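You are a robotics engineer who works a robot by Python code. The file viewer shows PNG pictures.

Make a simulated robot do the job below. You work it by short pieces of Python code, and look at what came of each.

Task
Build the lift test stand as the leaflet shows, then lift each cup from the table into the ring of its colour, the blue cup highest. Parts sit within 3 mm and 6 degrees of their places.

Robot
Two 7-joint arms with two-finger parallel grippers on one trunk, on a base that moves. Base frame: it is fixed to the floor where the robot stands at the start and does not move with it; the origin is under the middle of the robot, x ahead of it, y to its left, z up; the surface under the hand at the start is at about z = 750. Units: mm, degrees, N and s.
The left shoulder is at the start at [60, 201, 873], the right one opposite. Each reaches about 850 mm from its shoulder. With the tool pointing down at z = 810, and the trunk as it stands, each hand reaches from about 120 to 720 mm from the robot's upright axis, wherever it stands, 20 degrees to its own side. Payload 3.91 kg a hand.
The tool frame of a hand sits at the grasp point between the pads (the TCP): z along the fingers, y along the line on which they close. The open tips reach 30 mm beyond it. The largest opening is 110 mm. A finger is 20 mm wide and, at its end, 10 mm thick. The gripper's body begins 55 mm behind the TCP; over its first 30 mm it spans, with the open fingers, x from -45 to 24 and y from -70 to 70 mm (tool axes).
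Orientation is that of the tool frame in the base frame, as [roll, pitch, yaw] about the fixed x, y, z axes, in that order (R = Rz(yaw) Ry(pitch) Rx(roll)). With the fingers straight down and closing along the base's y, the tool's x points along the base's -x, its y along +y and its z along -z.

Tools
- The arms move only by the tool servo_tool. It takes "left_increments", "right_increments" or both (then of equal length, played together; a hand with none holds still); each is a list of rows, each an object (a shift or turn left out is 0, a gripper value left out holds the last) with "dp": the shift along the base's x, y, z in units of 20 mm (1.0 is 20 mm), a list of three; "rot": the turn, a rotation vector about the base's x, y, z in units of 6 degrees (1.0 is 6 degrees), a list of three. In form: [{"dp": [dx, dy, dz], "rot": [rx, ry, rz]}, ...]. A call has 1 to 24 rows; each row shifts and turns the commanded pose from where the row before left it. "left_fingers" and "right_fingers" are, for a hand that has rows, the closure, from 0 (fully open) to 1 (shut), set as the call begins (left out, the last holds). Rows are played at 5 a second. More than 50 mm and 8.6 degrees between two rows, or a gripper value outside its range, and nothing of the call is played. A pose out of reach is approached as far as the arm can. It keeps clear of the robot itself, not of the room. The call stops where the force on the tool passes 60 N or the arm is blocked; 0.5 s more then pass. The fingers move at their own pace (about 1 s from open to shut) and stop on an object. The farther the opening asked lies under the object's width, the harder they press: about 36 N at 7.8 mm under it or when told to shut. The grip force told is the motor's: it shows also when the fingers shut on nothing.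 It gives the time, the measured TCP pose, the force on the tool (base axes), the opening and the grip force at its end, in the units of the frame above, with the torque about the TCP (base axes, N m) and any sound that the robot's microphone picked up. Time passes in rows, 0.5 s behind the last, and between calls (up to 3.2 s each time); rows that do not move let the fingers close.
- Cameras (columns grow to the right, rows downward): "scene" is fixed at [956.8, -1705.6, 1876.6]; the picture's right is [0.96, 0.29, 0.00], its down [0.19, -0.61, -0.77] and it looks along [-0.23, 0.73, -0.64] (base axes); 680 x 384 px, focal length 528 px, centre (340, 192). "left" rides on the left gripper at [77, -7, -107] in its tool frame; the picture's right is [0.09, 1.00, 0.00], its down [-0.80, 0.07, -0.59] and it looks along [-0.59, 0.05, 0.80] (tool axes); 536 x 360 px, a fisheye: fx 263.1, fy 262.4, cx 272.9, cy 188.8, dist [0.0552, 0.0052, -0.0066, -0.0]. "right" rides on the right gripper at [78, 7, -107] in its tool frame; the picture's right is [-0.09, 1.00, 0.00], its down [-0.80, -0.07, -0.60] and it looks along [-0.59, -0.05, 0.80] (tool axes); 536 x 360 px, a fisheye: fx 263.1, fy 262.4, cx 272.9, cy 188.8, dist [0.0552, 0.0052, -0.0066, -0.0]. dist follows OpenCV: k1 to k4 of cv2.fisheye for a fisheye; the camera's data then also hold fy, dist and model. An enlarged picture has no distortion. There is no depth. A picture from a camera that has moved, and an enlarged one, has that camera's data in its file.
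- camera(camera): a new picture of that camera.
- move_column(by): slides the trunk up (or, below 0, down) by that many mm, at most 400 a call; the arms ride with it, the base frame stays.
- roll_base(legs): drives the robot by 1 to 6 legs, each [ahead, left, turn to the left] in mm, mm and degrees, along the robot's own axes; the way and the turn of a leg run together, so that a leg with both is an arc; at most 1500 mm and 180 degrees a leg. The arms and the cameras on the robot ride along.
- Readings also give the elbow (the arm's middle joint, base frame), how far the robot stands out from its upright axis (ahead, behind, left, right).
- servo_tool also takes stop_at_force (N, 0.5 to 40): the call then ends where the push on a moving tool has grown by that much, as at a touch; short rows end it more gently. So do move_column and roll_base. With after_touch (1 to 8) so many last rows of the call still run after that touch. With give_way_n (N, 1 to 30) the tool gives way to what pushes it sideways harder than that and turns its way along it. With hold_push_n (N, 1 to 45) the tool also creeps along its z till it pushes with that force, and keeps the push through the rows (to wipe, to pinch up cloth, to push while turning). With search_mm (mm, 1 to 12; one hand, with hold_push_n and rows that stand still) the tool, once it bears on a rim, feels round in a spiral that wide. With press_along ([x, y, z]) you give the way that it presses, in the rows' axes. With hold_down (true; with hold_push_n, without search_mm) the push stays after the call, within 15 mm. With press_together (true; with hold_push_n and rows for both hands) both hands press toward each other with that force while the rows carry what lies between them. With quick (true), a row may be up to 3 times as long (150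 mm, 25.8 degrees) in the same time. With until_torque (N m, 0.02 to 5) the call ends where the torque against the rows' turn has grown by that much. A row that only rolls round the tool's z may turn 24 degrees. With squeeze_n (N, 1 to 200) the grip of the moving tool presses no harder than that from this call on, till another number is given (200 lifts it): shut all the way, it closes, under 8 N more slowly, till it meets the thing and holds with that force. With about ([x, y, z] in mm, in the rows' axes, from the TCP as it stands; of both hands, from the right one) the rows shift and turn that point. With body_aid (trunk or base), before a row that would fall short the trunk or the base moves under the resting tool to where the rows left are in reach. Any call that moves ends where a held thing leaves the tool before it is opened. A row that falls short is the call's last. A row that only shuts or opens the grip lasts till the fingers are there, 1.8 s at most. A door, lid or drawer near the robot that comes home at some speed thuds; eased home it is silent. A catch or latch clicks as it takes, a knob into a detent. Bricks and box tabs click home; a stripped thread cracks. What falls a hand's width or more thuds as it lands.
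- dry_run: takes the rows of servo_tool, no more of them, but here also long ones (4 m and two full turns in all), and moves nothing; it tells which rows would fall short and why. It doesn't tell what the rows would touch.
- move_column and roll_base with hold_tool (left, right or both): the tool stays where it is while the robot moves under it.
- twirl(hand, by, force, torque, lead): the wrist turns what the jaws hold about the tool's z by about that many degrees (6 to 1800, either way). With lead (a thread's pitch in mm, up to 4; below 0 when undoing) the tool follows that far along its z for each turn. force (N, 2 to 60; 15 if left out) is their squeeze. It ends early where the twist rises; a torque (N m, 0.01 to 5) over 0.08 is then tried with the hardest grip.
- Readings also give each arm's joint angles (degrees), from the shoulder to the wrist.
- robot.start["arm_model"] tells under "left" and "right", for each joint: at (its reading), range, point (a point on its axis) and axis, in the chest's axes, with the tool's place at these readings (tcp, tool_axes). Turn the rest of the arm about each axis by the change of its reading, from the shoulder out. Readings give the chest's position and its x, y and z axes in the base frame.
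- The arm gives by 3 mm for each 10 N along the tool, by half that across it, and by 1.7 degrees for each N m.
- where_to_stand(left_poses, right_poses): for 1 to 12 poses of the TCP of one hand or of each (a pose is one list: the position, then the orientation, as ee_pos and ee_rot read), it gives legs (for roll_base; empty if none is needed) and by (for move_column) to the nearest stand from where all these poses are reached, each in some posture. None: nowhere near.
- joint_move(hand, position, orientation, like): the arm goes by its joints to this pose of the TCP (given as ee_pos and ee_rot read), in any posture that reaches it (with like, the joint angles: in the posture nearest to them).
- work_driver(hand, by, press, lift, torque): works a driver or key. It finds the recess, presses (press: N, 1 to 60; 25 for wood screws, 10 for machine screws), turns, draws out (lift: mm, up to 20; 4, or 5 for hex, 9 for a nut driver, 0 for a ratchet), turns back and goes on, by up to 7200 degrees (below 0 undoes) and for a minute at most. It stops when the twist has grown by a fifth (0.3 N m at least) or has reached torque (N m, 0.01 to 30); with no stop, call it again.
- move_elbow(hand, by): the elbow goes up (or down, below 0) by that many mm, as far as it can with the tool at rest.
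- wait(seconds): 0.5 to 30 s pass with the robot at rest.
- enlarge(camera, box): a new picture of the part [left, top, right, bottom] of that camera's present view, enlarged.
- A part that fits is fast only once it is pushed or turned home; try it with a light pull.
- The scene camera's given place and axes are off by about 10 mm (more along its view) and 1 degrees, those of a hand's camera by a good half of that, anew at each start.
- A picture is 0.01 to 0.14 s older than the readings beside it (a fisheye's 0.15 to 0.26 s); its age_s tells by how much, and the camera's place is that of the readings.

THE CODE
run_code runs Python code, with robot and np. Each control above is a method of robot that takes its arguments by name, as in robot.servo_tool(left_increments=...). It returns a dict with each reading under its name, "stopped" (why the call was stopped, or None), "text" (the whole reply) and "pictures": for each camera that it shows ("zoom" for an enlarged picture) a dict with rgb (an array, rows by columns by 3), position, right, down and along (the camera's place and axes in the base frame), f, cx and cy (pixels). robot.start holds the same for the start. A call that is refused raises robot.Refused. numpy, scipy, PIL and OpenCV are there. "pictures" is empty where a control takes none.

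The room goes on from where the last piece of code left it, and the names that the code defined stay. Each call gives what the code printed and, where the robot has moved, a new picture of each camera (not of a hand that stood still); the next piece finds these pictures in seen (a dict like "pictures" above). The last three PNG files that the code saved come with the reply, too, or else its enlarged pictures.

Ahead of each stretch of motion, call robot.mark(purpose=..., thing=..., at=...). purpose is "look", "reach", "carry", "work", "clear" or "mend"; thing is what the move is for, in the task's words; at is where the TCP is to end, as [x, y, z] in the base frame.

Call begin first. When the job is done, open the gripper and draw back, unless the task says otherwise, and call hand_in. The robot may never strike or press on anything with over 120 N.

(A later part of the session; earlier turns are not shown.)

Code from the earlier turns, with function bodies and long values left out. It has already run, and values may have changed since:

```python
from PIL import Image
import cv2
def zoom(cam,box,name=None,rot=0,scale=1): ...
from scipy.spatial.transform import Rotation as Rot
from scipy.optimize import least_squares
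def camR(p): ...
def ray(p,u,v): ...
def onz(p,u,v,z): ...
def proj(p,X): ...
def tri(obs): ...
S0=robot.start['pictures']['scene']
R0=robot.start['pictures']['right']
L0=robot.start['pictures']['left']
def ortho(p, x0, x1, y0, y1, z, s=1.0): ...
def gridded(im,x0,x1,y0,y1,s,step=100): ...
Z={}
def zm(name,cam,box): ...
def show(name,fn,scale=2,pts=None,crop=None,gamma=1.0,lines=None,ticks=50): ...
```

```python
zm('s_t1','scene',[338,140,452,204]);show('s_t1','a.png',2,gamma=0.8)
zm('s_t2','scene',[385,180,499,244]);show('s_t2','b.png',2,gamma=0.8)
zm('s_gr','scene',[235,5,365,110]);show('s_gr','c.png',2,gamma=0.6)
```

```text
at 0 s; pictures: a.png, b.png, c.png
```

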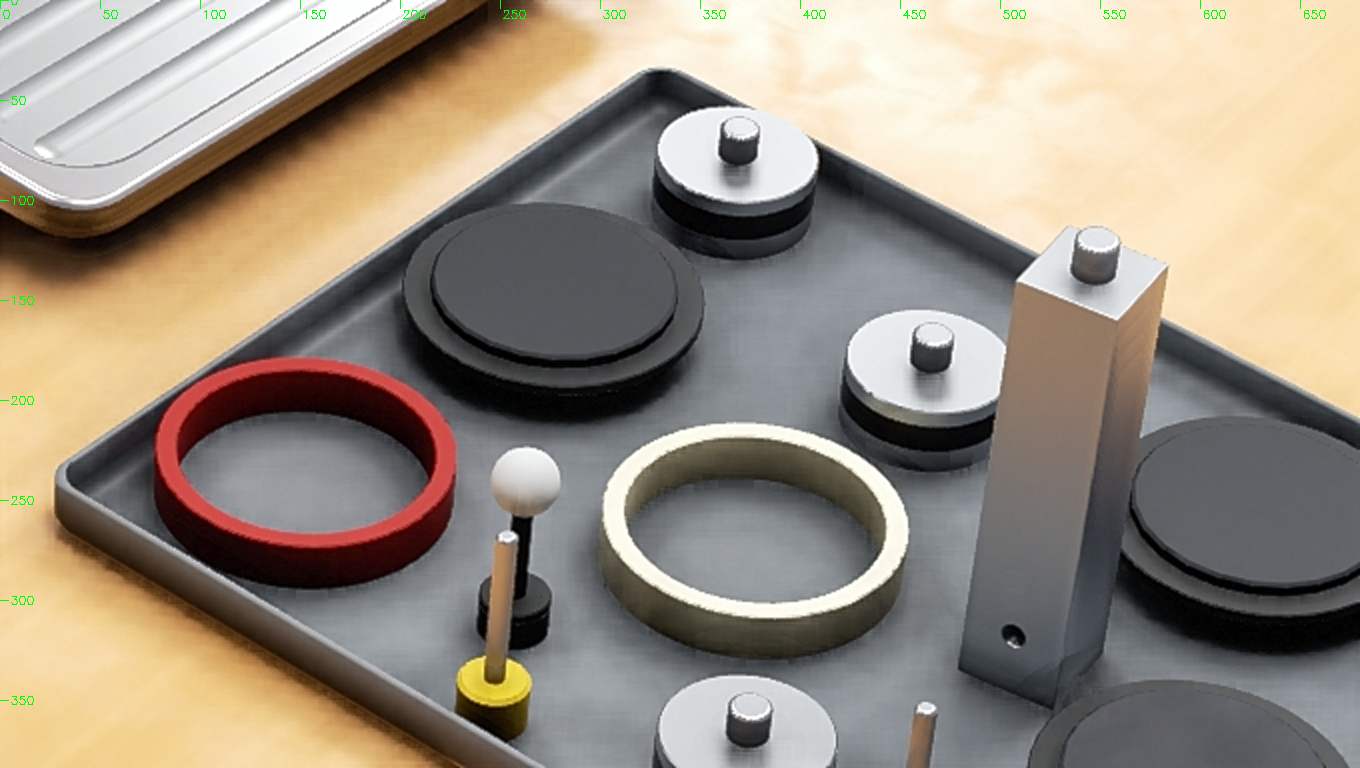

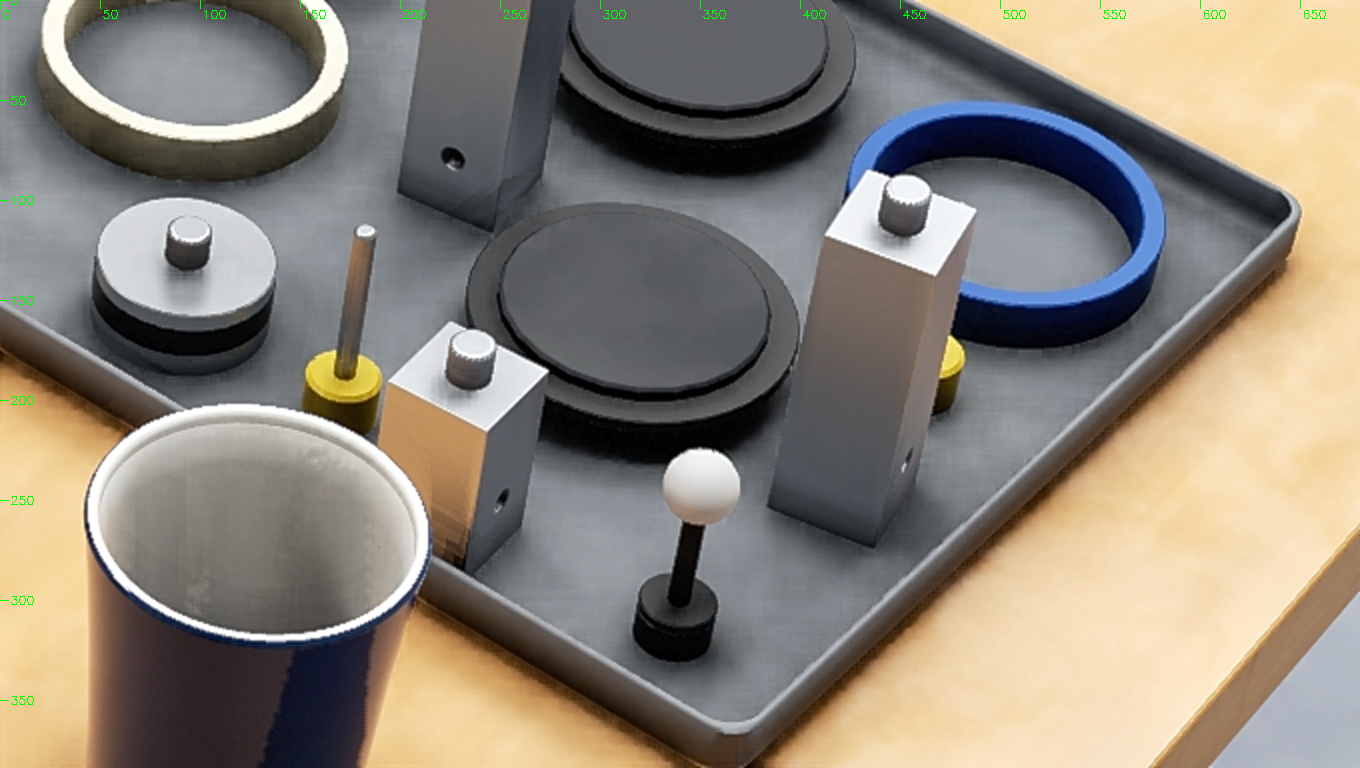

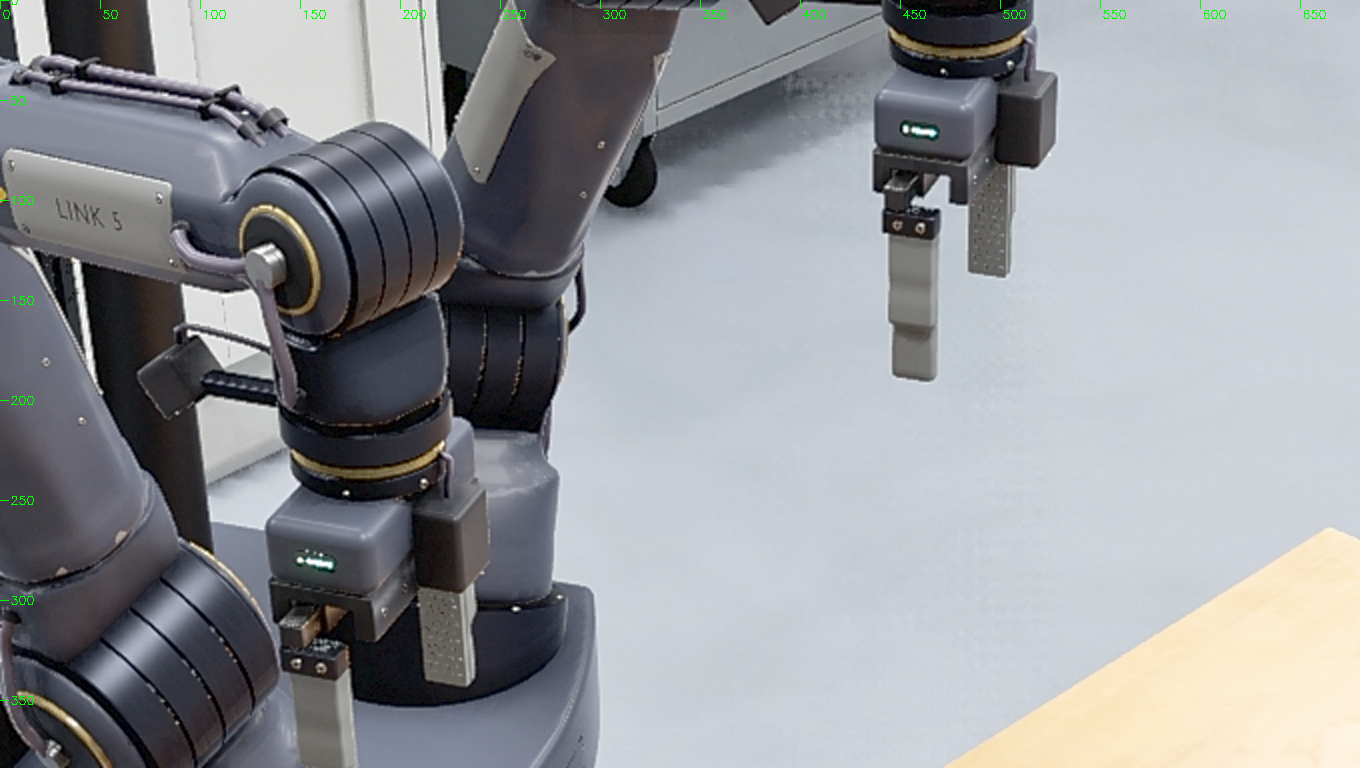

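```python
zm('l_f2','left',[330,125,470,230]);show('l_f2','a.png',2,gamma=0.7)
zm('r_f1','right',[130,140,220,230]);show('r_f1','b.png',2,gamma=0.7)
zm('r_f2','right',[335,125,425,215]);show('r_f2','c.png',2,gamma=0.7)
```

```text
at 0 s; pictures: a.png, b.png, c.png
```

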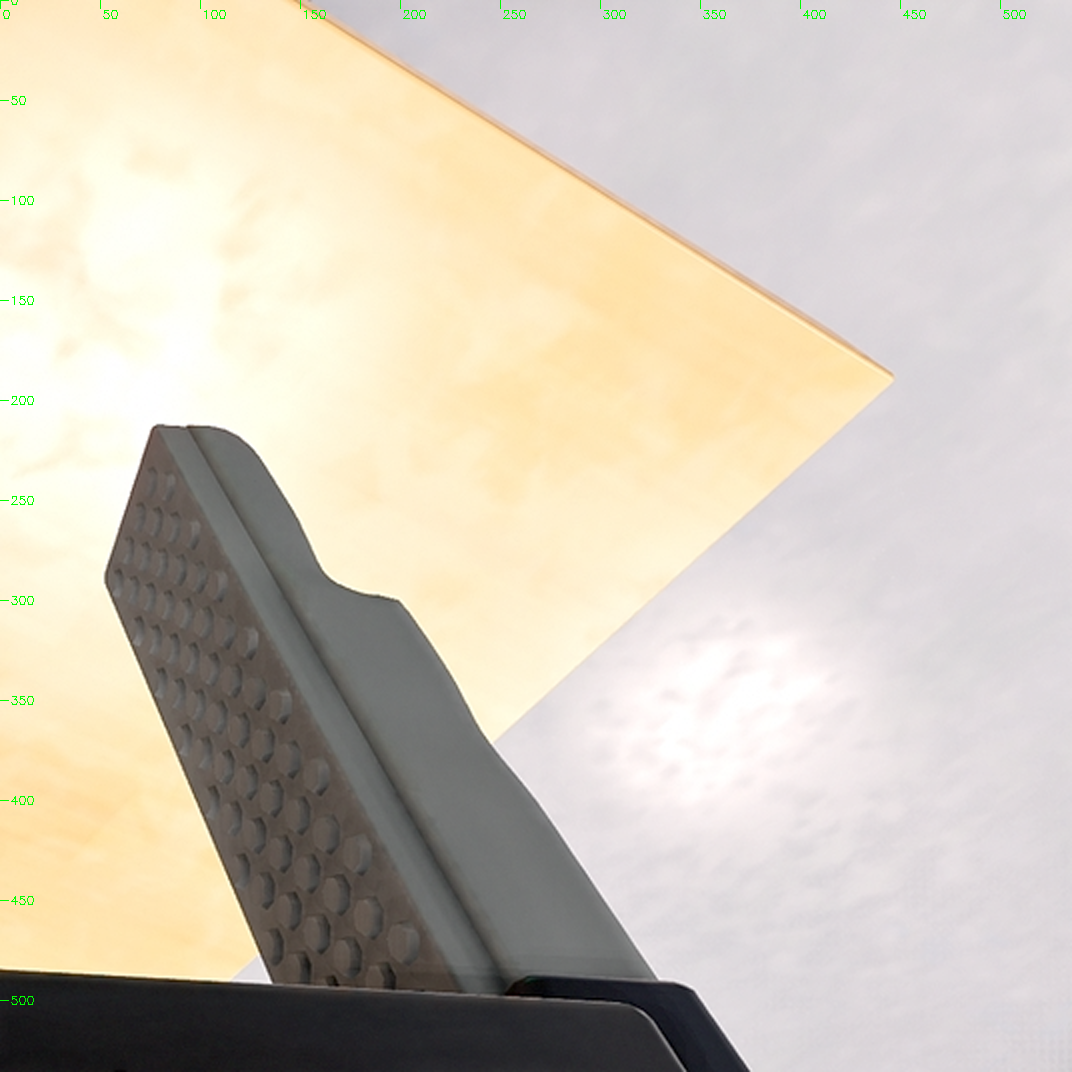

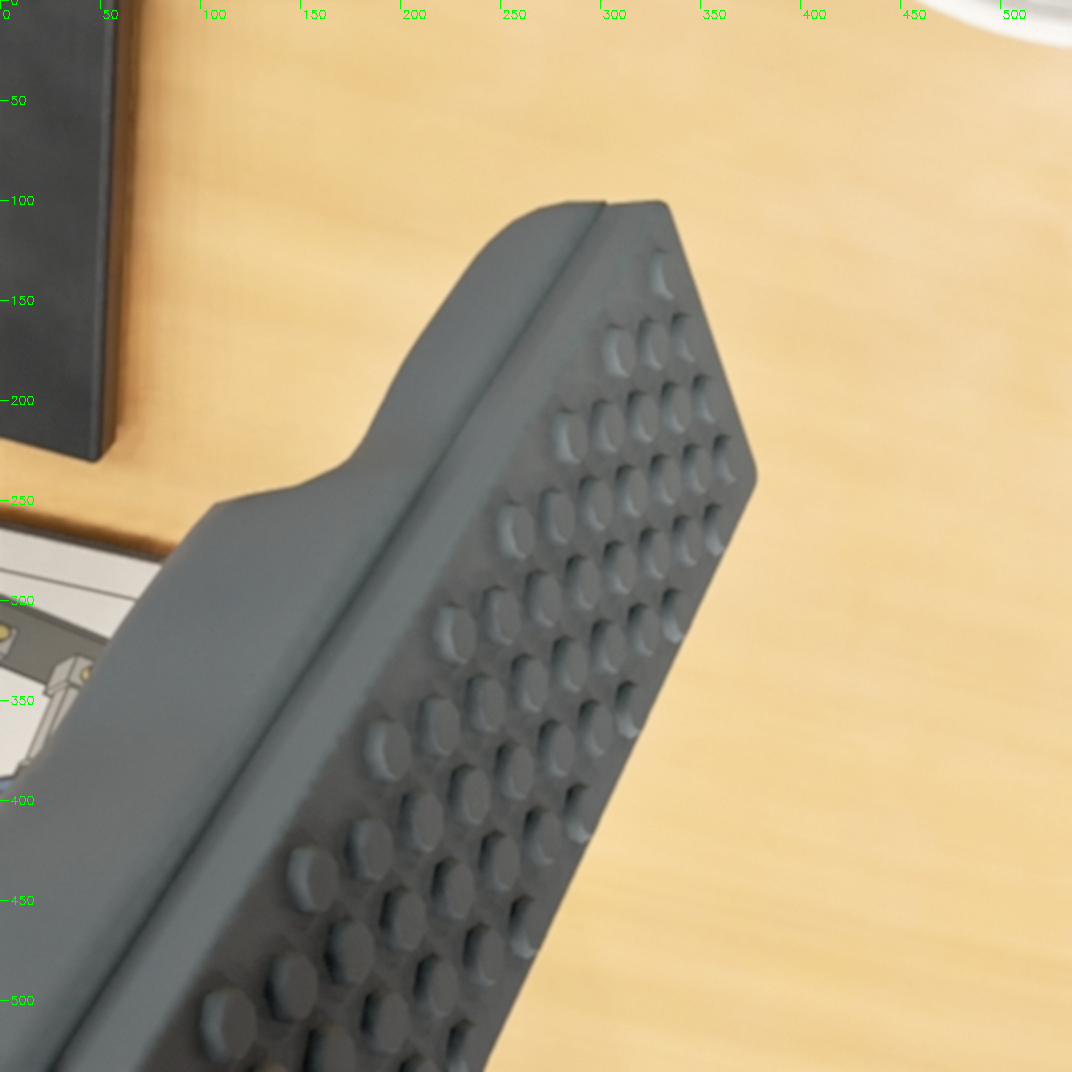

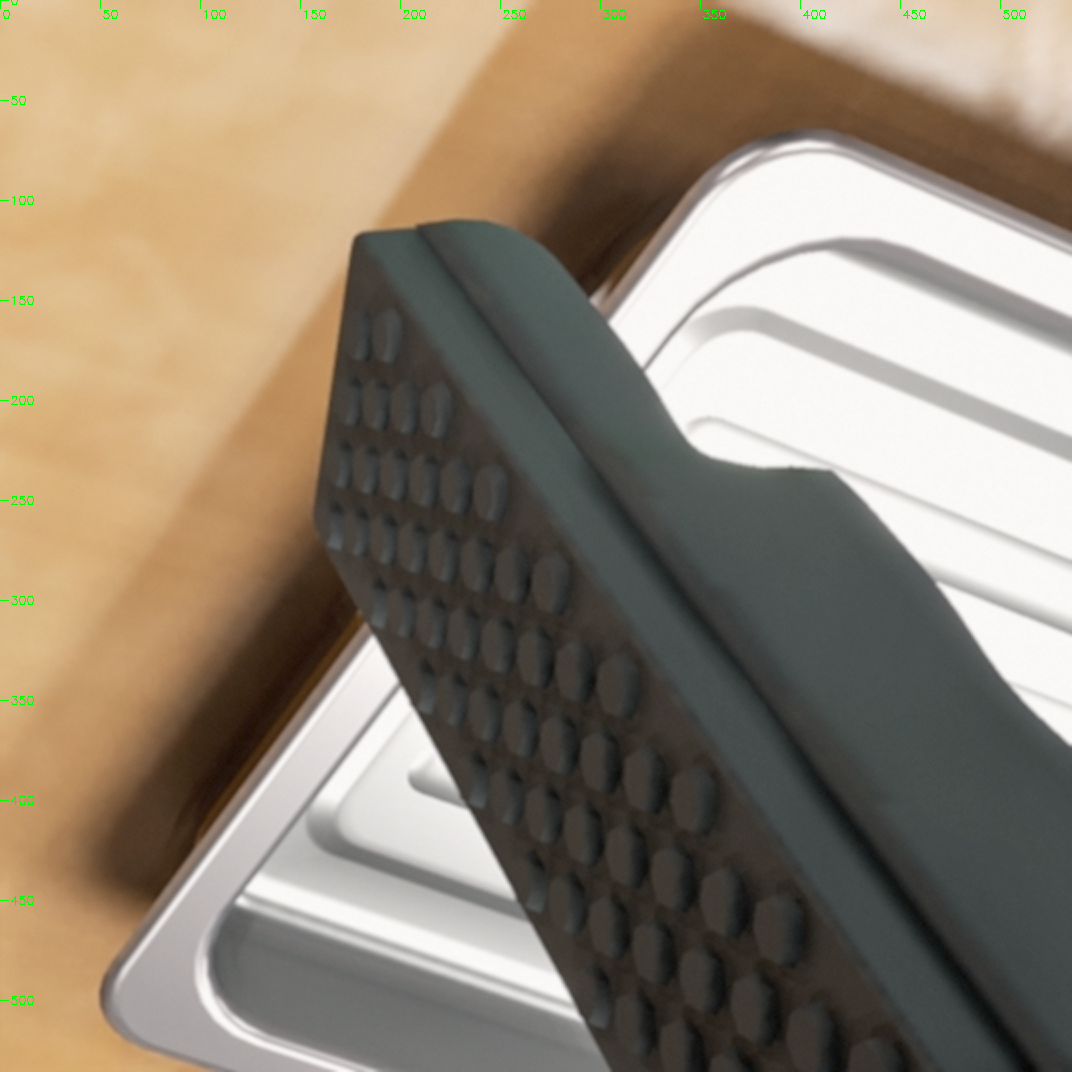

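```python
def RM(rpy): return Rot.from_euler('xyz',rpy,degrees=True).as_matrix()
ST=dict(robot.start)
def pose(h,s=None):
    s=s or ST
    return np.array(s[h+'_ee_pos'],float),RM(s[h+'_ee_rot'])
CAL={'scene':np.zeros(6),'left':np.zeros(6),'right':np.zeros(6)}
def cor(p,cal=None):
    c=(cal or CAL)[p['cam']]
    R=camR(p); U,_,Vt=np.linalg.svd(R);R=U@Vt
    q=dict(p); q['position']=np.array(p['position'])+R@c[:3]
    R=R@Rot.from_rotvec(np.radians(c[3:])).as_matrix()
    q['right'],q['down'],q['along']=R.T
    return q
def tag(p,cam):
    p['cam']=cam; p['tools']={h:pose(h) for h in('left','right')}; p['t']=ST['time_s']; return p
for k in Z: tag(Z[k],{'s':'scene','l':'left','r':'right'}[k[0]])
tag(S0,'scene');tag(R0,'right');tag(L0,'left')
def zm(name,cam,box):
    Z[name]=tag(robot.enlarge(camera=cam,box=box)['pictures']['zoom'],cam); return Z[name]
OBS=[]  # (pic, name or ('tool',hand,xyz), u,v, sigma px)
def ob(pic,d,scale=2,sig=1.0,off=(0,0)):
    for n,(u,v) in d.items(): OBS.append((pic,n,u/scale+off[0],v/scale+off[1],sig))
ob('r_pl',dict(sLfr=(733,654),sLfl=(857,689),sLbl=(862,780),sLbr=(747,746),sMfr=(386,552),sMfl=(526,592),sMbl=(554,694),sMbr=(425,657),sRfl=(146,481),sRbl=(204,597),sRbr=(67,556),pfl=(1024,598),studL=(976,632)))
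ob('s_pl',dict(sLfl=(946,83),sLbl=(1019,136),sLbr=(932,195),sLfr=(857,141),sMfl=(708,236),sMbl=(781,293),sMbr=(685,357),sMfr=(612,298),sRfl=(447,401),sRbl=(521,464),sRbr=(415,534),pfl=(978,43),studL=(975,63)))
ob('l_tr',dict(pin1=(146,663),ball1=(281,641),cellA=(881,670),cellB=(711,786),cellC=(262,738)))
ob('s_t1',dict(pin1=(507,537),ball1=(526,481),cellA=(740,127),cellB=(933,334),cellC=(750,705)))
ob('l_f2',dict(tc=(895,379)));ob('s_gr',dict(tc=(1329,527)))
ob('l_f2',{('left',10,55.1,30):(153,424),('left',-10,55.1,30):(103,579)},sig=2)
ob('l_tr',{('left',10,-55.1,30):(832,315),('left',-10,-55.1,30):(856,463)},sig=2)
ob('r_f1',{('right',10,-55,30):(667,200),('right',-10,-55,30):(759,479)},sig=3)
ob('r_f2',{('right',10,55,30):(354,233),('right',-10,55,30):(313,524)},sig=3)
ob('s_gr',{('left',10,55.1,30):(969,272),('left',-10,55.1,30):(1009,277),('right',10,55,30):(425,681),('right',-10,55,30):(472,687)},sig=1.5)
PT={}
SAMEZ=[['sLfr','sLfl','sLbl','sLbr','sMfr','sMfl','sMbl','sMbr','sRfl','sRbl','sRbr'],['cellA','cellB','cellC']]
FIXZ={}
def BA(verbose=True):
    names=sorted({o[1] for o in OBS if isinstance(o[1],str)})
    for n in names:
        if n not in PT: PT[n]=tri([(cor(Z[o[0]]),o[2],o[3]) for o in OBS if o[1]==n])[0]
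    x0=np.concatenate([CAL[c] for c in('scene','left','right')]+[PT[n] for n in names])
    def res(x,full=False):
        cal={c:x[6*i:6*i+6] for i,c in enumerate(('scene','left','right'))}
        P={n:x[18+3*i:21+3*i] for i,n in enumerate(names)}
        cp={k:cor(Z[k],cal) for k in {o[0] for o in OBS}}
        r=[]
        for pic,n,u,v,s in OBS:
            if isinstance(n,str): X=P[n]
            else:
                t,R=Z[pic]['tools'][n[0]];X=t+R@np.array(n[1:])
            r+=list((proj(cp[pic],X)[0]-(u,v))/s)
        if full: return np.array(r).reshape(-1,2)
        r+=list(cal['scene']/[10,10,20,1,1,1])+list(cal['left']/[4,4,6,.6,.6,.6])+list(cal['right']/[4,4,6,.6,.6,.6])
        for g in SAMEZ:
            z=np.array([P[n][2] for n in g if n in P]); r+=list((z-z.mean())/0.3)
        for n,(z,s) in FIXZ.items(): r.append((P[n][2]-z)/s)
        return np.array(r)
    s=least_squares(res,x0,x_scale='jac',loss='soft_l1',f_scale=2)
    for i,c in enumerate(('scene','left','right')): CAL[c]=s.x[6*i:6*i+6]
    for i,n in enumerate(names): PT[n]=s.x[18+3*i:21+3*i]
    C=np.sqrt(np.diag(np.linalg.inv(s.jac.T@s.jac)))
    for i,c in enumerate(('scene','left','right')): print(c,np.round(CAL[c],2).tolist(),np.round(C[6*i:6*i+6],2).tolist())
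    rr=res(s.x,True); print('rms',np.sqrt((rr**2).mean()))
    if verbose:
        for i,n in enumerate(names): print(n,PT[n],C[18+3*i:21+3*i])
    for o,r in zip(OBS,rr):
        if np.abs(r).max()>2: print('  res',o[0],o[1],r)
BA()
```

```text
scene [-4.06, 9.06, -5.94, -0.52, 0.49, -0.78] [7.05, 6.13, 8.78, 0.2, 0.23, 0.19]
left [4.69, -3.5, -2.73, -0.08, 0.5, 0.13] [0.88, 0.9, 0.62, 0.31, 0.28, 0.16]
right [-0.09, 0.31, 0.36, 0.26, -0.5, -0.18] [0.63, 1.0, 0.52, 0.35, 0.2, 0.15]
rms 0.4244154126423879
ball1 [ 711.3 -416.8  807. ] [2.3 2.3 2.1]
cellA [ 726.8 -210.2  785.8] [2.2 2.  2.2]
cellB [ 799.7 -289.8  785.6] [2.5 2.3 2.3]
cellC [ 784.7 -463.9  785.8] [2.7 2.6 2.3]
pfl [ 337.6 -629.1  760.3] [1.5 1.5 2.4]
pin1 [ 714.8 -456.4  819.4] [2.3 2.5 2.1]
sLbl [ 396.1 -709.1  797.3] [1.6 1.7 2.2]
sLbr [ 377.4 -748.9  797.3] [1.6 1.9 2.2]
sLfl [ 356.4 -689.8  797.2] [1.5 1.7 2.1]
sLfr [ 338.1 -730.6  797.3] [1.6 1.8 2.1]
sMbl [ 347.6 -813.   797.3] [1.7 2.2 2.2]
sMbr [ 328.9 -852.8  797.3] [1.8 2.4 2.2]
sMfl [ 308.1 -794.2  797.2] [1.7 2.2 2.1]
sMfr [ 289.7 -834.4  797.3] [1.8 2.4 2.2]
sRbl [ 299.  -917.   797.4] [1.9 2.8 2.2]
sRbr [ 280.8 -955.6  797.1] [2.  3.  2.2]
sRfl [ 259.2 -898.5  797.4] [1.9 2.7 2.2]
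studL [ 346.9 -649.5  769.7] [1.5 1.6 2.3]
tc [554.6 358.7 754.3] [2.2 5.6 4.2]
at 0 s; pictures: none, as the robot has not moved
```

```python
def P(pic,u,v,z,s=2): return onz(cor(Z[pic]),u/s,v/s,z)
def H(pic,u,v,xy,s=2):
    p=cor(Z[pic]);d=ray(p,u/s,v/s);o=p['position'];t=np.dot(np.array(xy[:2])-o[:2],d[:2])/np.dot(d[:2],d[:2]);return o+t*d
zt=754
print('tall base',[P('s_t1',u,v,zt) for u,v in((958,667),(1054,708),(1104,650))])
b=P('s_t1',1054,708,zt);print(' top',H('s_t1',1116,320,b)); z=H('s_t1',1116,320,b)[2]
q=[P('s_t1',u,v,z) for u,v in((1016,279),(1116,320),(1169,264),(1070,226))];print(q,np.mean(q,0),[np.linalg.norm(q[i]-q[i-1]) for i in range(4)],np.degrees(np.arctan2(*(q[1]-q[0])[1::-1])),np.degrees(np.arctan2(*(q[2]-q[1])[1::-1])))
print(' peg',H('s_t1',1098,240,np.mean(q,0)),'hole',H('s_t1',1014,636,(q[0]+q[1])/2))
b=P('s_t2',874,547,zt);z=H('s_t2',935,276,b)[2];print('mid',b,H('s_t2',935,276,b))
q=[P('s_t2',u,v,z) for u,v in((824,237),(935,276),(977,209),(868,170))];print(q,np.mean(q,0),[np.linalg.norm(q[i]-q[i-1]) for i in range(4)],np.degrees(np.arctan2(*(q[1]-q[0])[1::-1])),np.degrees(np.arctan2(*(q[2]-q[1])[1::-1])))
b=P('s_t2',522,521,zt);z=H('s_t2',548,371,b)[2];print('short',b,H('s_t2',548,371,b))
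q=[P('s_t2',u,v,z) for u,v in((387,381),(487,432),(548,371),(451,322))];print(q,np.mean(q,0),[np.linalg.norm(q[i]-q[i-1]) for i in range(4)],np.degrees(np.arctan2(*(q[1]-q[0])[1::-1])),np.degrees(np.arctan2(*(q[2]-q[1])[1::-1])))
def circ(pic,l,r,t,b,z):
    c=P(pic,(l+r)/2,(t+b)/2,z); return c,np.linalg.norm(P(pic,l,(t+b)/2,z)-P(pic,r,(t+b)/2,z))
print('pin1 head',H('s_t1',494,679,PT['pin1']),circ('s_t1',457,531,656,704,770),'shaft',circ('s_t1',496,518,530,544,819))
print('pin2',P('s_t2',365,232,819.4),'pin3',P('s_t2',928,356,770),'ball2',P('s_t2',701,486,807),circ('s_t1',491,561,447,516,807))
print('marker foot',H('s_t1',516,594,PT['ball1']),circ('s_t2',637,718,574,624,768))
print('cellA',H('s_t1',737,154,PT['cellA']),circ('s_t1',656,819,106,203,776),circ('s_t1',720,760,115,139,786))
print('red ring',circ('s_t1',154,457,357,548,768),circ('s_t1',176,435,371,534,768))
print('cream ring',circ('s_t1',602,910,422,618,768),'blue',circ('s_t2',848,1166,101,306,768))
print('platters',circ('s_t1',433,678,204,356,774),circ('s_t1',402,705,203,390,771),circ('s_t2',500,769,204,390,774),circ('s_t2',570,829,-60,108,774))
print('tray corners',P('s_t1',55,478,764),P('s_t1',655,67,764),P('s_t2',1302,208,764),P('s_t2',735,738,764))
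print('plate',P('s_pl',180,549,760.3),P('s_pl',389,746,760.3),P('s_pl',236,533,769.7))
c=cor(S0)
for n,(u,v) in dict(t1=(106,254),t2=(389,77),t3=(565,147),cream=(261,176),red=(381,286),blue=(403,247),lf1=(237,349),lf2=(345,252),lf3=(188,309)).items():
    print(n,onz(c,u,v,752))
zm('s_lf','scene',[180,160,360,355]);show('s_lf','a.png',2,gamma=0.8)
zm('s_rb','scene',[160,60,320,220]);show('s_rb','b.png',2,gamma=0.6)
```

```text
tall base [array([ 830.4, -393.4,  754. ]), array([ 858.5, -402.1,  754. ]), array([ 867.2, -373.7,  754. ])]
 top [ 858.2 -402.1  886.7]
[array([ 830.5, -393. ,  886.7]), array([ 858.2, -402.1,  886.7]), array([ 867.3, -373.9,  886.7]), array([ 839.8, -365.7,  886.7])] [ 849.  -383.7  886.7] [np.float64(28.814527760940145), np.float64(29.162797737307017), np.float64(29.590610229742143), np.float64(28.67359376148966)] -18.154605421613674 72.12506124960882
 peg [ 849.  -383.7  897.1] hole [ 844.5 -397.5  772.2]
mid [ 973.5 -493.7  754. ] [ 973.6 -493.7  847. ]
[array([ 945.4, -487.7,  847. ]), array([ 973.6, -493.7,  847. ]), array([ 980.4, -464.9,  847. ]), array([ 952.4, -458.4,  847. ])] [ 962.9 -476.2  847. ] [np.float64(30.091601497070318), np.float64(28.856419445154565), np.float64(29.63047182712219), np.float64(28.784769233513014)] -12.09936705870209 76.6688103435021
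short [ 885.7 -512.5  754. ] [ 885.7 -512.5  806.3]
[array([ 847.7, -529. ,  806.3]), array([ 875.1, -539.7,  806.3]), array([ 885.7, -512.5,  806.3]), array([ 859. , -501.9,  806.3])] [ 866.9 -520.8  806.3] [np.float64(29.315360719295622), np.float64(29.372697627920147), np.float64(29.210828966946032), np.float64(28.711196391874104)] -21.47680878554583 68.64693451768528
pin1 head [ 714.6 -456.5  770. ] (array([ 714.7, -456.9,  770. ]), np.float64(19.881905869446395)) shaft (array([ 714.7, -455.9,  819. ]), np.float64(5.802799153706501))
pin2 [ 833.  -489.7  819.4] pin3 [ 977.2 -434.4  770. ] ball2 [ 929.  -543.2  807. ] (array([ 711.2, -417.1,  807. ]), np.float64(18.87597140193579))
marker foot [ 711.1 -416.9  767.2] (array([ 928.7, -543.4,  768. ]), np.float64(20.41942528564196))
cellA [ 726.7 -210.2  776. ] (array([ 726.9, -210.4,  776. ]), np.float64(48.35868451814611)) (array([ 726.8, -210.4,  786. ]), np.float64(11.826236430029821))
red ring (array([ 640.4, -376.6,  768. ]), np.float64(85.01821524715835)) (array([ 640.4, -376.6,  768. ]), np.float64(72.6723285054031))
cream ring (array([ 766.9, -365.9,  768. ]), np.float64(85.61482124464997)) blue (array([ 989.7, -363.7,  768. ]), np.float64(86.2966997203782))
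platters (array([ 689.7, -284.5,  774. ]), np.float64(70.87699635027256)) (array([ 690.2, -288.4,  771. ]), np.float64(87.60412568877665)) (array([ 900.3, -440.1,  774. ]), np.float64(71.15376991261944)) (array([ 899.2, -321. ,  774. ]), np.float64(72.15294342270958))
tray corners [ 575.7 -404.9  764. ] [ 690.9 -157.7  764. ] [1066.4 -335.4  764. ] [ 949.7 -583.4  764. ]
plate [ 182.2 -962.2  760.3] [  298.2 -1016.    760.3] [ 203.3 -956.   769.7]
t1 [  28.8 -924.6  752. ]
t2 [554.8 363.5 752. ]
t3 [1293.8   52.   752. ]
cream [ 303. -458.  752.]
red [ 804.6 -794.7  752. ]
blue [ 831.  -632.9  752. ]
lf1 [  519.2 -1092.1   752. ]
lf2 [ 675.2 -704.8  752. ]
lf3 [  347.2 -1023.3   752. ]
at 0 s; pictures: a.png, b.png
```

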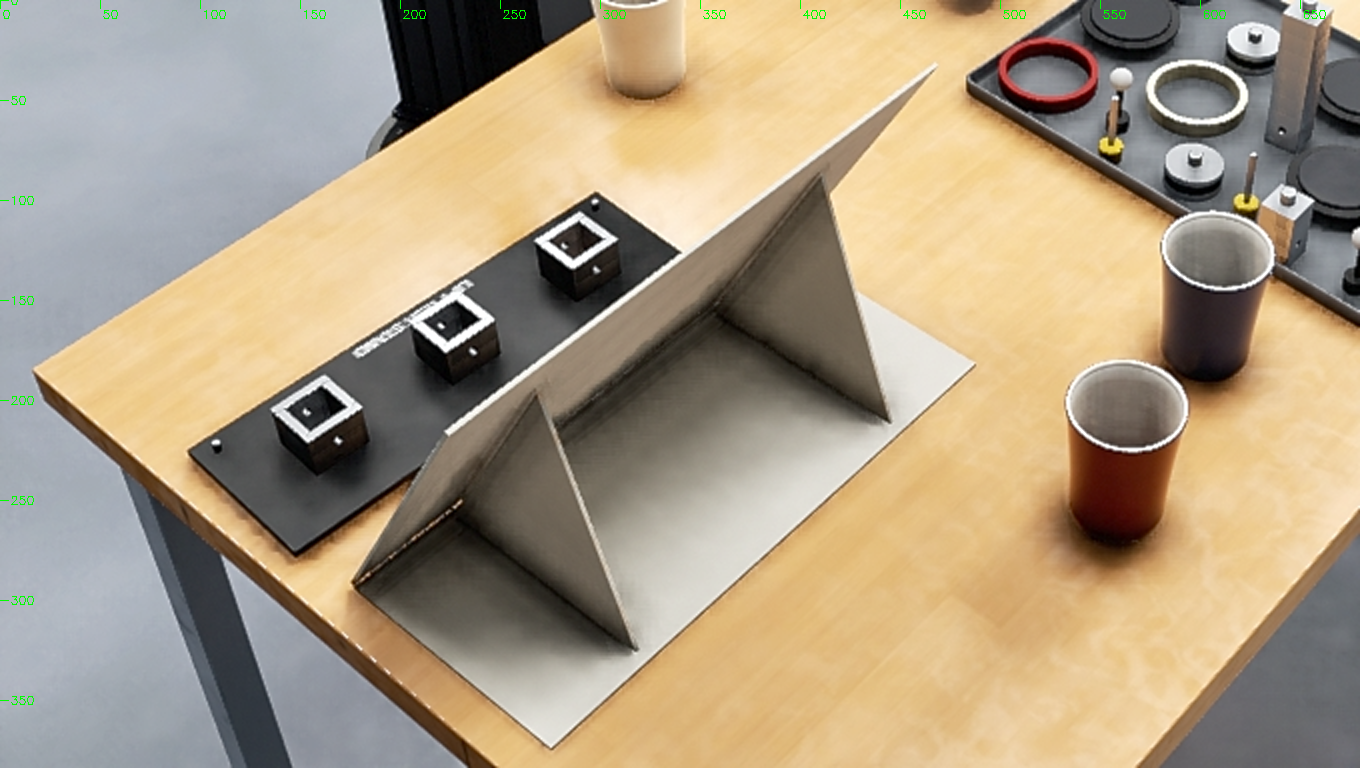

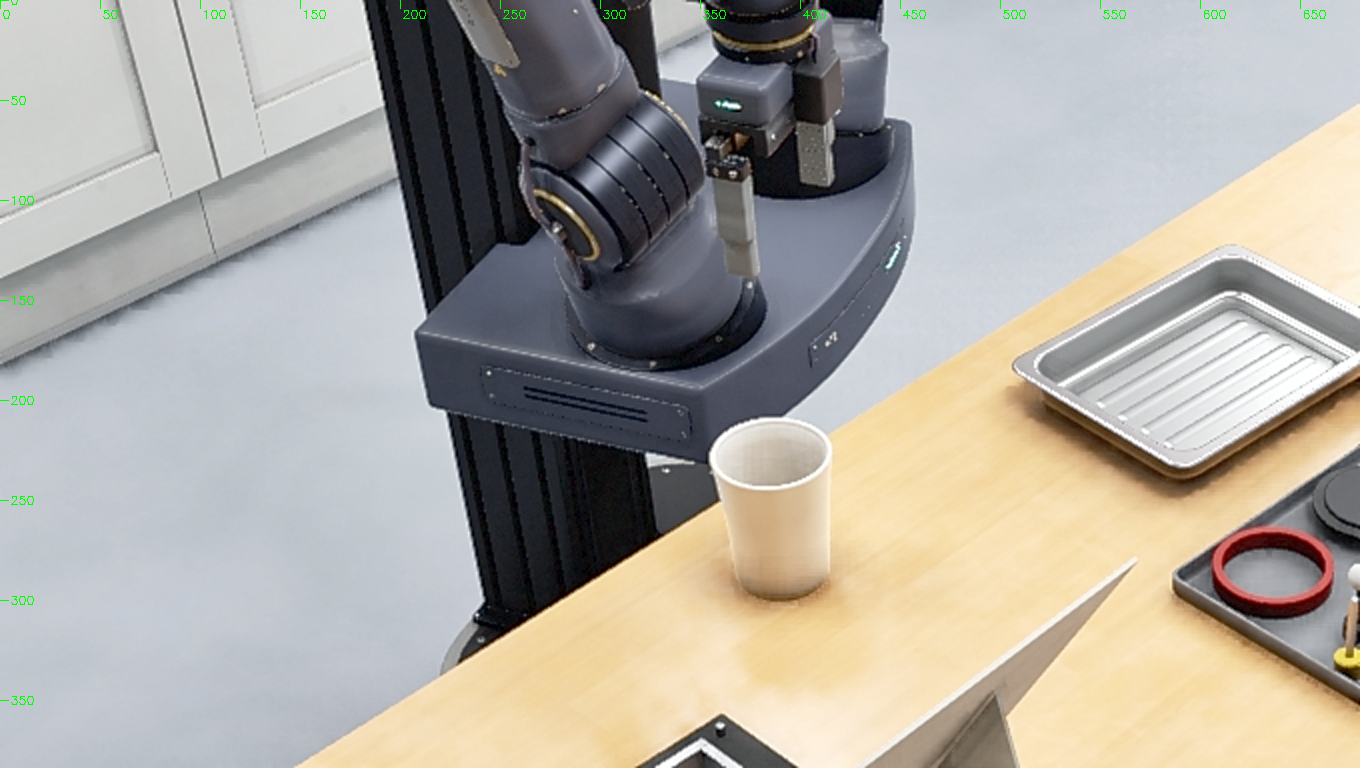

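```python
for z in (690,700,710,720,730):
    print(z,P('s_rb',415,335,z),P('s_rb',703,388,z),P('s_rb',912,122,z))
for z in (700,):
    b=P('s_rb',415,335,z);print('bottom',H('s_rb',430,405,b))
    print('column at chest top',P('s_rb',428,315,z),P('s_rb',497,243,z),P('s_rb',525,243,z),P('s_rb',658,85,z))
# leaflet
a=P('s_lf',352,585,752);b=P('s_lf',551,748,752);c=P('s_lf',975,364,752);print(a,b,c)
print('top right corner',H('s_lf',446,433,a+(b-a)*0.6))
F0=(b-a)/np.linalg.norm(b-a);L0v=(c-b)/np.linalg.norm(c-b);print(F0*100,L0v*100,np.linalg.norm(c-b))
def onplane(pic,u,v,X,n,s=2):
    p=cor(Z[pic]);d=ray(p,u/s,v/s);o=p['position'];return o+d*np.dot(X-o,n)/np.dot(d,n)
print(onplane('s_lf',446,433,a,L0v),onplane('s_lf',937,65,c,L0v))
# cups
for n,pic,bt,tp in (('red','s_lf',(1117,505),(1127,406)),('blue','s_lf',(1206,346),(1217,250)),('cream','s_rb',(782,570),(771,453))):
    q=P(pic,*bt,752);print(n,q,H(pic,*tp,q))
print(circ('s_lf',1065,1189,360,452,860),circ('s_rb',709,833,417,490,860))
print('metal tray',P('s_rb',1013,365,790),P('s_rb',1185,470,790),P('s_rb',1230,243,790))
hd=-24
def rp(yaw,tilt=0): 
    return [180,tilt,180+yaw]
for lp,rp_ in (([[977,-434,830,180,0,156],[990,-364,790,180,0,156],[727,-210,790,180,0,156],[929,-543,790,180,0,156]],[[367,-720,850,180,0,156],[270,-927,850,180,0,156]]),
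              ([[977,-434,830,180,0,156],[990,-364,790,180,0,156],[727,-210,790,180,0,156],[929,-543,790,180,0,156],[367,-720,850,180,0,156],[270,-927,850,180,0,156]],None),
              (None,[[977,-434,830,180,0,156],[990,-364,790,180,0,156],[727,-210,790,180,0,156],[929,-543,790,180,0,156],[367,-720,850,180,0,156],[270,-927,850,180,0,156]])):
    kw={}
    if lp: kw['left_poses']=lp
    if rp_: kw['right_poses']=rp_
    print(robot.where_to_stand(**kw)['text'])
```

```text
690 [-139.3 -213.4  690. ] [ 118.9 -207.4  690. ] [118.6 252.7 690. ]
700 [-130.1 -226.1  700. ] [ 125.9 -220.1  700. ] [125.6 236.1 700. ]
710 [-120.8 -238.8  710. ] [ 133.  -232.9  710. ] [132.7 219.4 710. ]
720 [-111.6 -251.5  720. ] [ 140.1 -245.7  720. ] [139.8 202.8 720. ]
730 [-102.3 -264.2  730. ] [ 147.2 -258.4  730. ] [146.9 186.2 730. ]
bottom [-129.8 -225.9  629.7]
column at chest top [-135.  -196.4  700. ] [-135.7  -77.5  700. ] [-112.9  -69.7  700. ] [-128.9  224.2  700. ]
[  343.4 -1023.    752. ] [  521.  -1094.3   752. ] [ 675.5 -706.5  752. ]
top right corner [  464.8 -1054.7   979.7]
[ 92.8 -37.2   0. ] [37.  92.9  0. ] 417.41201798134927
[  482.3 -1078.4  1011.6] [ 638.8 -691.9 1012.9]
red [ 806.4 -802.2  752. ] [ 806.3 -802.2  852.9]
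blue [ 833.3 -635.7  752. ] [ 831.9 -635.9  850.4]
cream [ 309.8 -471.4  752. ] [ 310.5 -471.   853.5]
(array([ 807.3, -808.6,  860. ]), np.float64(80.86100632570914)) (array([ 314.8, -479.4,  860. ]), np.float64(82.89000968911748))
metal tray [ 396.9 -233.4  790. ] [ 558.  -318.6  790. ] [503.9 -14.5 790. ]
legs: None
by: None
legs: None
by: None
legs: [[375.0, -150.0, 0.0]]
by: 200.0
at 0 s; pictures: scene
```

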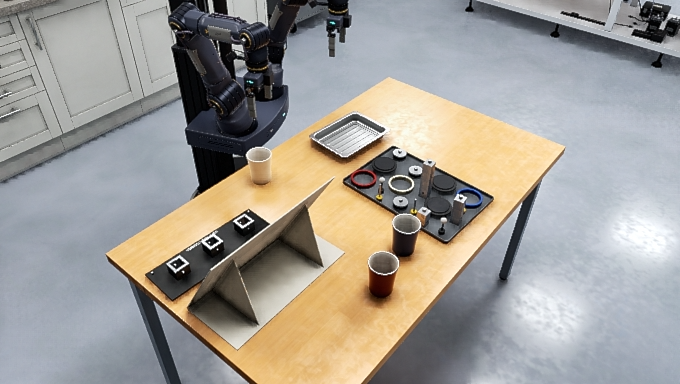

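```python
AM=robot.start['arm_model']
def rodr(a,t):
    K=np.array([[0,-a[2],a[1]],[a[2],0,-a[0]],[-a[1],a[0],0]]);return np.eye(3)+np.sin(t)*K+(1-np.cos(t))*K@K
_AM={h:dict(at=np.array(AM[h]['at']),pt=np.array(AM[h]['point']),ax=np.array(AM[h]['axis'])/np.linalg.norm(AM[h]['axis'],axis=1)[:,None],tcp=np.array(AM[h]['tcp']),R=Rot.from_matrix(np.array(AM[h]['tool_axes']).T).as_matrix(),rng=np.array(AM[h]['range'])) for h in AM}
def fk(h,q):
    m=_AM[h];R=np.eye(3);t=np.zeros(3);pts=[];axs=[]
    for i in range(7):
        pts.append(R@m['pt'][i]+t);axs.append(R@m['ax'][i])
        Ri=rodr(m['ax'][i],np.radians(q[i]-m['at'][i]));ti=m['pt'][i]-Ri@m['pt'][i]
        t=R@ti+t;R=R@Ri
    return R@m['tcp']+t,R@m['R'],np.array(pts),np.array(axs)
def Rz(a): return rodr(np.array([0,0,1.]),np.radians(a))
def ik(h,p,R,q0,stand,iters=80,w=0.05):
    # stand=(x,y,heading,trunk)
    Rb=Rz(stand[2]);o=np.array([stand[0],stand[1],872.9+stand[3]])
    p=Rb.T@(np.array(p,float)-o);R=Rb.T@R
    q=np.array(q0,float);rng=_AM[h]['rng'];mid=rng.mean(1);half=(rng[:,1]-rng[:,0])/2
    for it in range(iters):
        t,Rt,pts,axs=fk(h,q)
        e=np.concatenate([(p-t)/300,Rot.from_matrix(R@Rt.T).as_rotvec()])
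        J=np.vstack([np.cross(axs,t-pts).T/300,axs.T])
        Ji=J.T@np.linalg.inv(J@J.T+1e-4*np.eye(6))
        g=-((q-mid)/half)**5*w*4 if it<iters-8 else np.zeros(7)
        dq=Ji@e+(np.eye(7)-Ji@J)@g
        m=np.abs(dq).max()
        if m>0.3: dq*=0.3/m
        q=np.clip(q+np.degrees(dq),rng[:,0],rng[:,1])
    t,Rt,pts,axs=fk(h,q)
    err=np.linalg.norm(p-t)+np.degrees(np.linalg.norm(Rot.from_matrix(R@Rt.T).as_rotvec()))
    return q,err,np.minimum(q-rng[:,0],rng[:,1]-q).min(),(Rb@pts.T).T+o
def TD(yaw,tilt=0):
    # tool down, looking (away from camera side) along heading yaw; tilt>0: fingers point ahead along that heading (camera goes low)
    return Rz(yaw)@rodr(np.array([0,1.,0]),np.radians(-tilt))@np.diag([-1.,1,-1])
for h in('left','right'):
    t,R,pts,axs=fk(h,np.zeros(7));print(h,t,'\n',pts,'\n',np.round(axs*100))
TH=-22.2
Ft=np.array([np.cos(np.radians(TH)),np.sin(np.radians(TH)),0]);Lt=np.array([-Ft[1],Ft[0],0])
Fp=Rz(-25)@[1,0,0];Lp=Rz(-25)@[0,1,0];UP=np.array([0,0,1.])
SK={'L':np.array([367,-719.6,0]),'M':np.array([318.5,-823.6,0]),'R':np.array([270,-927.5,0])}
keys=[('tall',[849,-384,885],TD(-18)),('mid',[963,-476,845],TD(-12)),('short',[867,-521,805],TD(-21)),('bring',[990,-364,785],TD(-10)),('rring',[640,-377,785],TD(0)),('cellA',[727,-210,790],TD(20)),('plA',[690,-285,790],TD(10)),('mk2',[929,-543,790],TD(-20)),
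('sL',SK['L']+[0,0,810],TD(-25)),('sM',SK['M']+[0,0,940],TD(-115)),('sR',SK['R']+[0,0,850],TD(-25)),('sR2',SK['R']+[0,0,900],TD(-115)),('studR',[203,-956,790],TD(-100)),('cupM',SK['M']+[0,0,1080],TD(-115))]
for k in 'LMR':
    keys.append(('pin'+k,SK[k]-Fp*(30+18)+[0,0,778+18],TD(-25,40)))
    keys.append(('pin0'+k,SK[k]-Fp*(90+18)+[0,0,778+18],TD(-25,40)))
def evalstand(stand,keys,h='right',pr=True):
    q=_AM[h]['at'].copy();out=[]
    for n,p,R in keys:
        q,e,m,pts=ik(h,p,R,q,stand);out.append((n,e,m))
        if pr: print('  %-6s err %5.1f margin %3.0f'%(n,e,m),np.round(q),'elbow',pts[3])
    return out
for f,l,hd,tr in ((440,-70,-22,200),(440,-50,-15,200),(440,-70,-22,260)):
    o=Ft*f+Lt*l;print((f,l,hd,tr),o);evalstand((o[0],o[1],hd,tr),keys)
```

```text
left [ 57.8 496.3 802.9] 
 [[  59.1  147.  -151. ]
 [  58.9  202.3    0.1]
 [  58.8  237.1   95.3]
 [  58.4  318.5  317.4]
 [  58.3  352.8  411.3]
 [  58.1  425.8  610.4]
 [  58.   449.9  676.2]] 
 [[ -0.  34.  94.]
 [  0.  94. -34.]
 [  0. -34. -94.]
 [  0.  94. -34.]
 [  0. -34. -94.]
 [  0.  94. -34.]
 [  0. -34. -94.]]
right [  58.  -492.8  804.1] 
 [[  59.1 -145.4 -150.7]
 [  58.9 -200.5    0.5]
 [  58.8 -235.1   95.8]
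 [  58.4 -316.   318.2]
 [  58.3 -350.2  412.1]
 [  58.2 -422.7  611.4]
 [  58.1 -446.6  677.2]] 
 [[  0.  34. -94.]
 [ -0.  94.  34.]
 [ -0. -34.  94.]
 [ -0.  94.  34.]
 [ -0. -34.  94.]
 [ -0.  94.  34.]
 [ -0. -34.  94.]]
(440, -70, -22, 200) [ 380.9 -231.1    0. ]
  tall   err   0.0 margin  58 [-18.  60.  15.  82. -38.  56.  49.] elbow [ 627.9 -518.2 1264.5]
  mid    err   0.0 margin  40 [-13.  78.   9.  43. -30.  68.  20.] elbow [ 676.4 -514.7 1167. ]
  short  err   0.0 margin  53 [ -8.  65.   3.  75. -31.  48.  31.] elbow [ 639.8 -560.4 1220.2]
  bring  err   0.0 margin  19 [-24.  97.   4.  21. -23.  73.  21.] elbow [ 697.9 -421.  1083.7]
  rring  err   0.0 margin  26 [-41.  60. -14. 126. -36.   8.  47.] elbow [ 610.3 -408.4 1299.1]
  cellA  err   0.0 margin  47 [-46.  71.   5.  95. -34.  34.  38.] elbow [ 634.6 -357.8 1253.8]
  plA    err   0.0 margin  42 [-43.  64.  -2. 110. -36.  23.  46.] elbow [ 621.  -385.6 1282.2]
  mk2    err   0.0 margin  42 [ -8.  76.   0.  52. -24.  57.  21.] elbow [ 667.7 -545.8 1165.5]
  sL     err   0.0 margin  24 [ 66.  24.  -1. 128. -37.  12. -29.] elbow [ 328.7 -667.7 1320.3]
  sM     err   0.0 margin  46 [ 60.  11. -13. 106.  -5.  45.  23.] elbow [ 327.3 -604.  1366.5]
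  sR     err   0.0 margin  56 [ 73.  35.  -8.  80.   1.  46. -76.] elbow [ 313.6 -708.1 1272.5]
  sR2    err   0.0 margin  62 [ 56.  32. -33.  80.  17.  53.   3.] elbow [ 363.4 -696.3 1292.6]
  studR  err   0.0 margin  60 [ 69.  50. -31.  66.  28.  50. -23.] elbow [ 332.8 -753.6 1193.9]
  cupM   err   0.0 margin  45 [ 23.  -4. -44.  95. -11.  70.  28.] elbow [ 301.7 -531.4 1393.2]
  pinL   err   0.0 margin  21 [ -25.  -63. -115.  128.  -43.   13.  -75.] elbow [  42.6 -494.2 1174.3]
  pin0L  err   0.0 margin  18 [ -13.  -66. -114.  125.  -33.   23.  -94.] elbow [  39.1 -432.4 1177.9]
  pinM   err   0.0 margin  20 [ -33.  -64. -111.  106.  -28.   28.  -85.] elbow [  47.2 -536.  1155.1]
  pin0M  err   0.0 margin  18 [ -26.  -66. -111.  104.  -24.   35.  -95.] elbow [  38.3 -495.9 1158.4]
  pinR   err   0.0 margin  16 [ -45.  -68. -110.   80.  -25.   44.  -87.] elbow [  61.8 -590.7 1118.2]
  pin0R  err   0.0 margin  15 [ -40.  -69. -110.   77.  -23.   50.  -95.] elbow [  49.1 -562.2 1119.5]
(440, -50, -15, 200) [ 388.5 -212.5    0. ]
  tall   err   0.0 margin  61 [-10.  53.  13.  91. -38.  52.  50.] elbow [ 641.6 -513.7 1283.7]
  mid    err   0.0 margin  49 [ -4.  69.  10.  57. -33.  62.  22.] elbow [ 691.4 -524.1 1195.9]
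  short  err   0.0 margin  59 [  2.  59.   3.  83. -34.  44.  32.] elbow [ 654.9 -562.1 1235.1]
  bring  err   0.0 margin  34 [-15.  84.   5.  43. -27.  62.  26.] elbow [ 725.1 -438.2 1137.2]
  rring  err   0.0 margin  20 [-38.  58. -21. 132. -42.   0.  52.] elbow [ 638.8 -378.6 1302.1]
  cellA  err   0.0 margin  48 [-39.  67.   4. 104. -40.  29.  45.] elbow [ 661.1 -348.5 1266.7]
  plA    err   0.0 margin  34 [-39.  61.  -5. 118. -41.  18.  52.] elbow [ 645.5 -368.3 1292.4]
  mk2    err   0.0 margin  50 [  2.  68.   2.  63. -28.  52.  22.] elbow [ 683.5 -552.8 1187.3]
  sL     err   0.0 margin  28 [ 81.  24.   1. 124. -17.  13. -54.] elbow [ 353.7 -650.3 1319. ]
  sM     err   0.0 margin  51 [ 63.  14. -26. 101.   7.  47.   9.] elbow [ 381.5 -604.1 1357.6]
  sR     err   0.0 margin  52 [ 77.  38. -19.  73.  15.  51. -88.] elbow [ 364.4 -706.  1253.5]
  sR2    err   0.0 margin  56 [ 64.  37. -42.  73.  30.  59.  -7.] elbow [ 412.  -699.8 1264.2]
  studR  err   0.0 margin  52 [ 77.  56. -40.  56.  41.  59. -29.] elbow [ 370.2 -748.1 1156.9]
  cupM   err   0.0 margin  45 [ 25.   0. -59.  90.  -2.  70.  16.] elbow [ 364.2 -533.7 1390.9]
  pinL   err   0.0 margin  19 [ -16.  -65. -113.  122.  -30.   20.  -88.] elbow [  74.9 -468.  1176.3]
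  pin0L  err   0.0 margin  17 [  -7.  -67. -113.  118.  -25.   29. -101.] elbow [  73.2 -419.6 1181.2]
  pinM   err   0.0 margin  18 [ -27.  -66. -111.   99.  -22.   34.  -92.] elbow [  81.3 -521.8 1155.2]
  pin0M  err   0.0 margin  16 [ -20.  -68. -111.   96.  -20.   41. -100.] elbow [  72.6 -487.4 1156.5]
  pinR   err   0.0 margin  14 [ -40.  -70. -110.   71.  -21.   50.  -92.] elbow [  99.2 -583.1 1111.9]
  pin0R  err   0.0 margin  13 [ -36.  -71. -111.   67.  -20.   56.  -99.] elbow [  87.  -559.  1110.5]
(440, -70, -22, 260) [ 380.9 -231.1    0. ]
  tall   err   0.0 margin  52 [-17.  66.  13.  81. -41.  50.  51.] elbow [ 649.5 -512.9 1292.4]
  mid    err   0.0 margin  34 [-12.  84.   9.  41. -32.  64.  20.] elbow [ 685.7 -513.4 1188. ]
  short  err   0.0 margin  45 [ -6.  73.   2.  71. -33.  43.  32.] elbow [ 657.8 -561.1 1238. ]
  bring  err   1.7 margin   0 [-23. 111.   8.   2. -27.  76.  17.] elbow [ 689.1 -402.2 1063.3]
  rring  err   0.0 margin  31 [-42.  73. -18. 121. -40.  -2.  53.] elbow [ 645.3 -370.1 1302. ]
  cellA  err   0.0 margin  38 [-44.  80.   5.  92. -40.  29.  42.] elbow [ 656.3 -345.  1267.3]
  plA    err   0.0 margin  43 [-43.  75.  -4. 107. -42.  16.  51.] elbow [ 647.7 -362.2 1294.4]
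  mk2    err   0.0 margin  34 [ -5.  84.   3.  48. -29.  54.  22.] elbow [ 676.4 -550.8 1177.9]
  sL     err   0.0 margin  28 [ 60.  37. -10. 124. -70.   2.   6.] elbow [ 357.  -716.2 1326.9]
  sM     err   0.0 margin  45 [ 69.  19.  -5. 107.  -7.  35.  25.] elbow [ 319.5 -643.2 1399.6]
  sR     err   0.0 margin  51 [ 78.  42.  -0.  79.  -6.  40. -72.] elbow [ 293.1 -728.6 1294.3]
  sR2    err   0.0 margin  68 [ 61.  38. -27.  80.  18.  46.   3.] elbow [ 355.7 -719.8 1321.5]
  studR  err   0.0 margin  57 [ 72.  57. -26.  62.  28.  46. -22.] elbow [ 321.3 -765.4 1211.9]
  cupM   err   0.0 margin  51 [ 26.   3. -46. 101.  -5.  58.  23.] elbow [ 328.1 -557.8 1448.2]
  pinL   err   2.3 margin   0 [  48.   90.  -71.  122.  125.  112. -172.] elbow [ 484.2 -742.1 1049.1]
  pin0L  err  25.1 margin   0 [  58.   95.  -75.  119.  122.  115. -172.] elbow [ 428.1 -746.5 1010.4]
  pinM   err   0.0 margin   4 [  67.   61.  -48.  101.   99.   78. -168.] elbow [ 350.5 -771.1 1195.6]
  pin0M  err   0.0 margin   1 [  89.   53.  -27.   99.   82.   66. -171.] elbow [ 242.7 -740.6 1230.6]
  pinR   err   0.0 margin  27 [  91.   56.  -14.   75.   69.   59. -145.] elbow [ 232.9 -740.8 1216.3]
  pin0R  err   0.0 margin  25 [  98.   57.  -13.   72.   66.   64. -147.] elbow [ 200.9 -727.2 1209.2]
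at 0 s; pictures: none, as the robot has not moved
```

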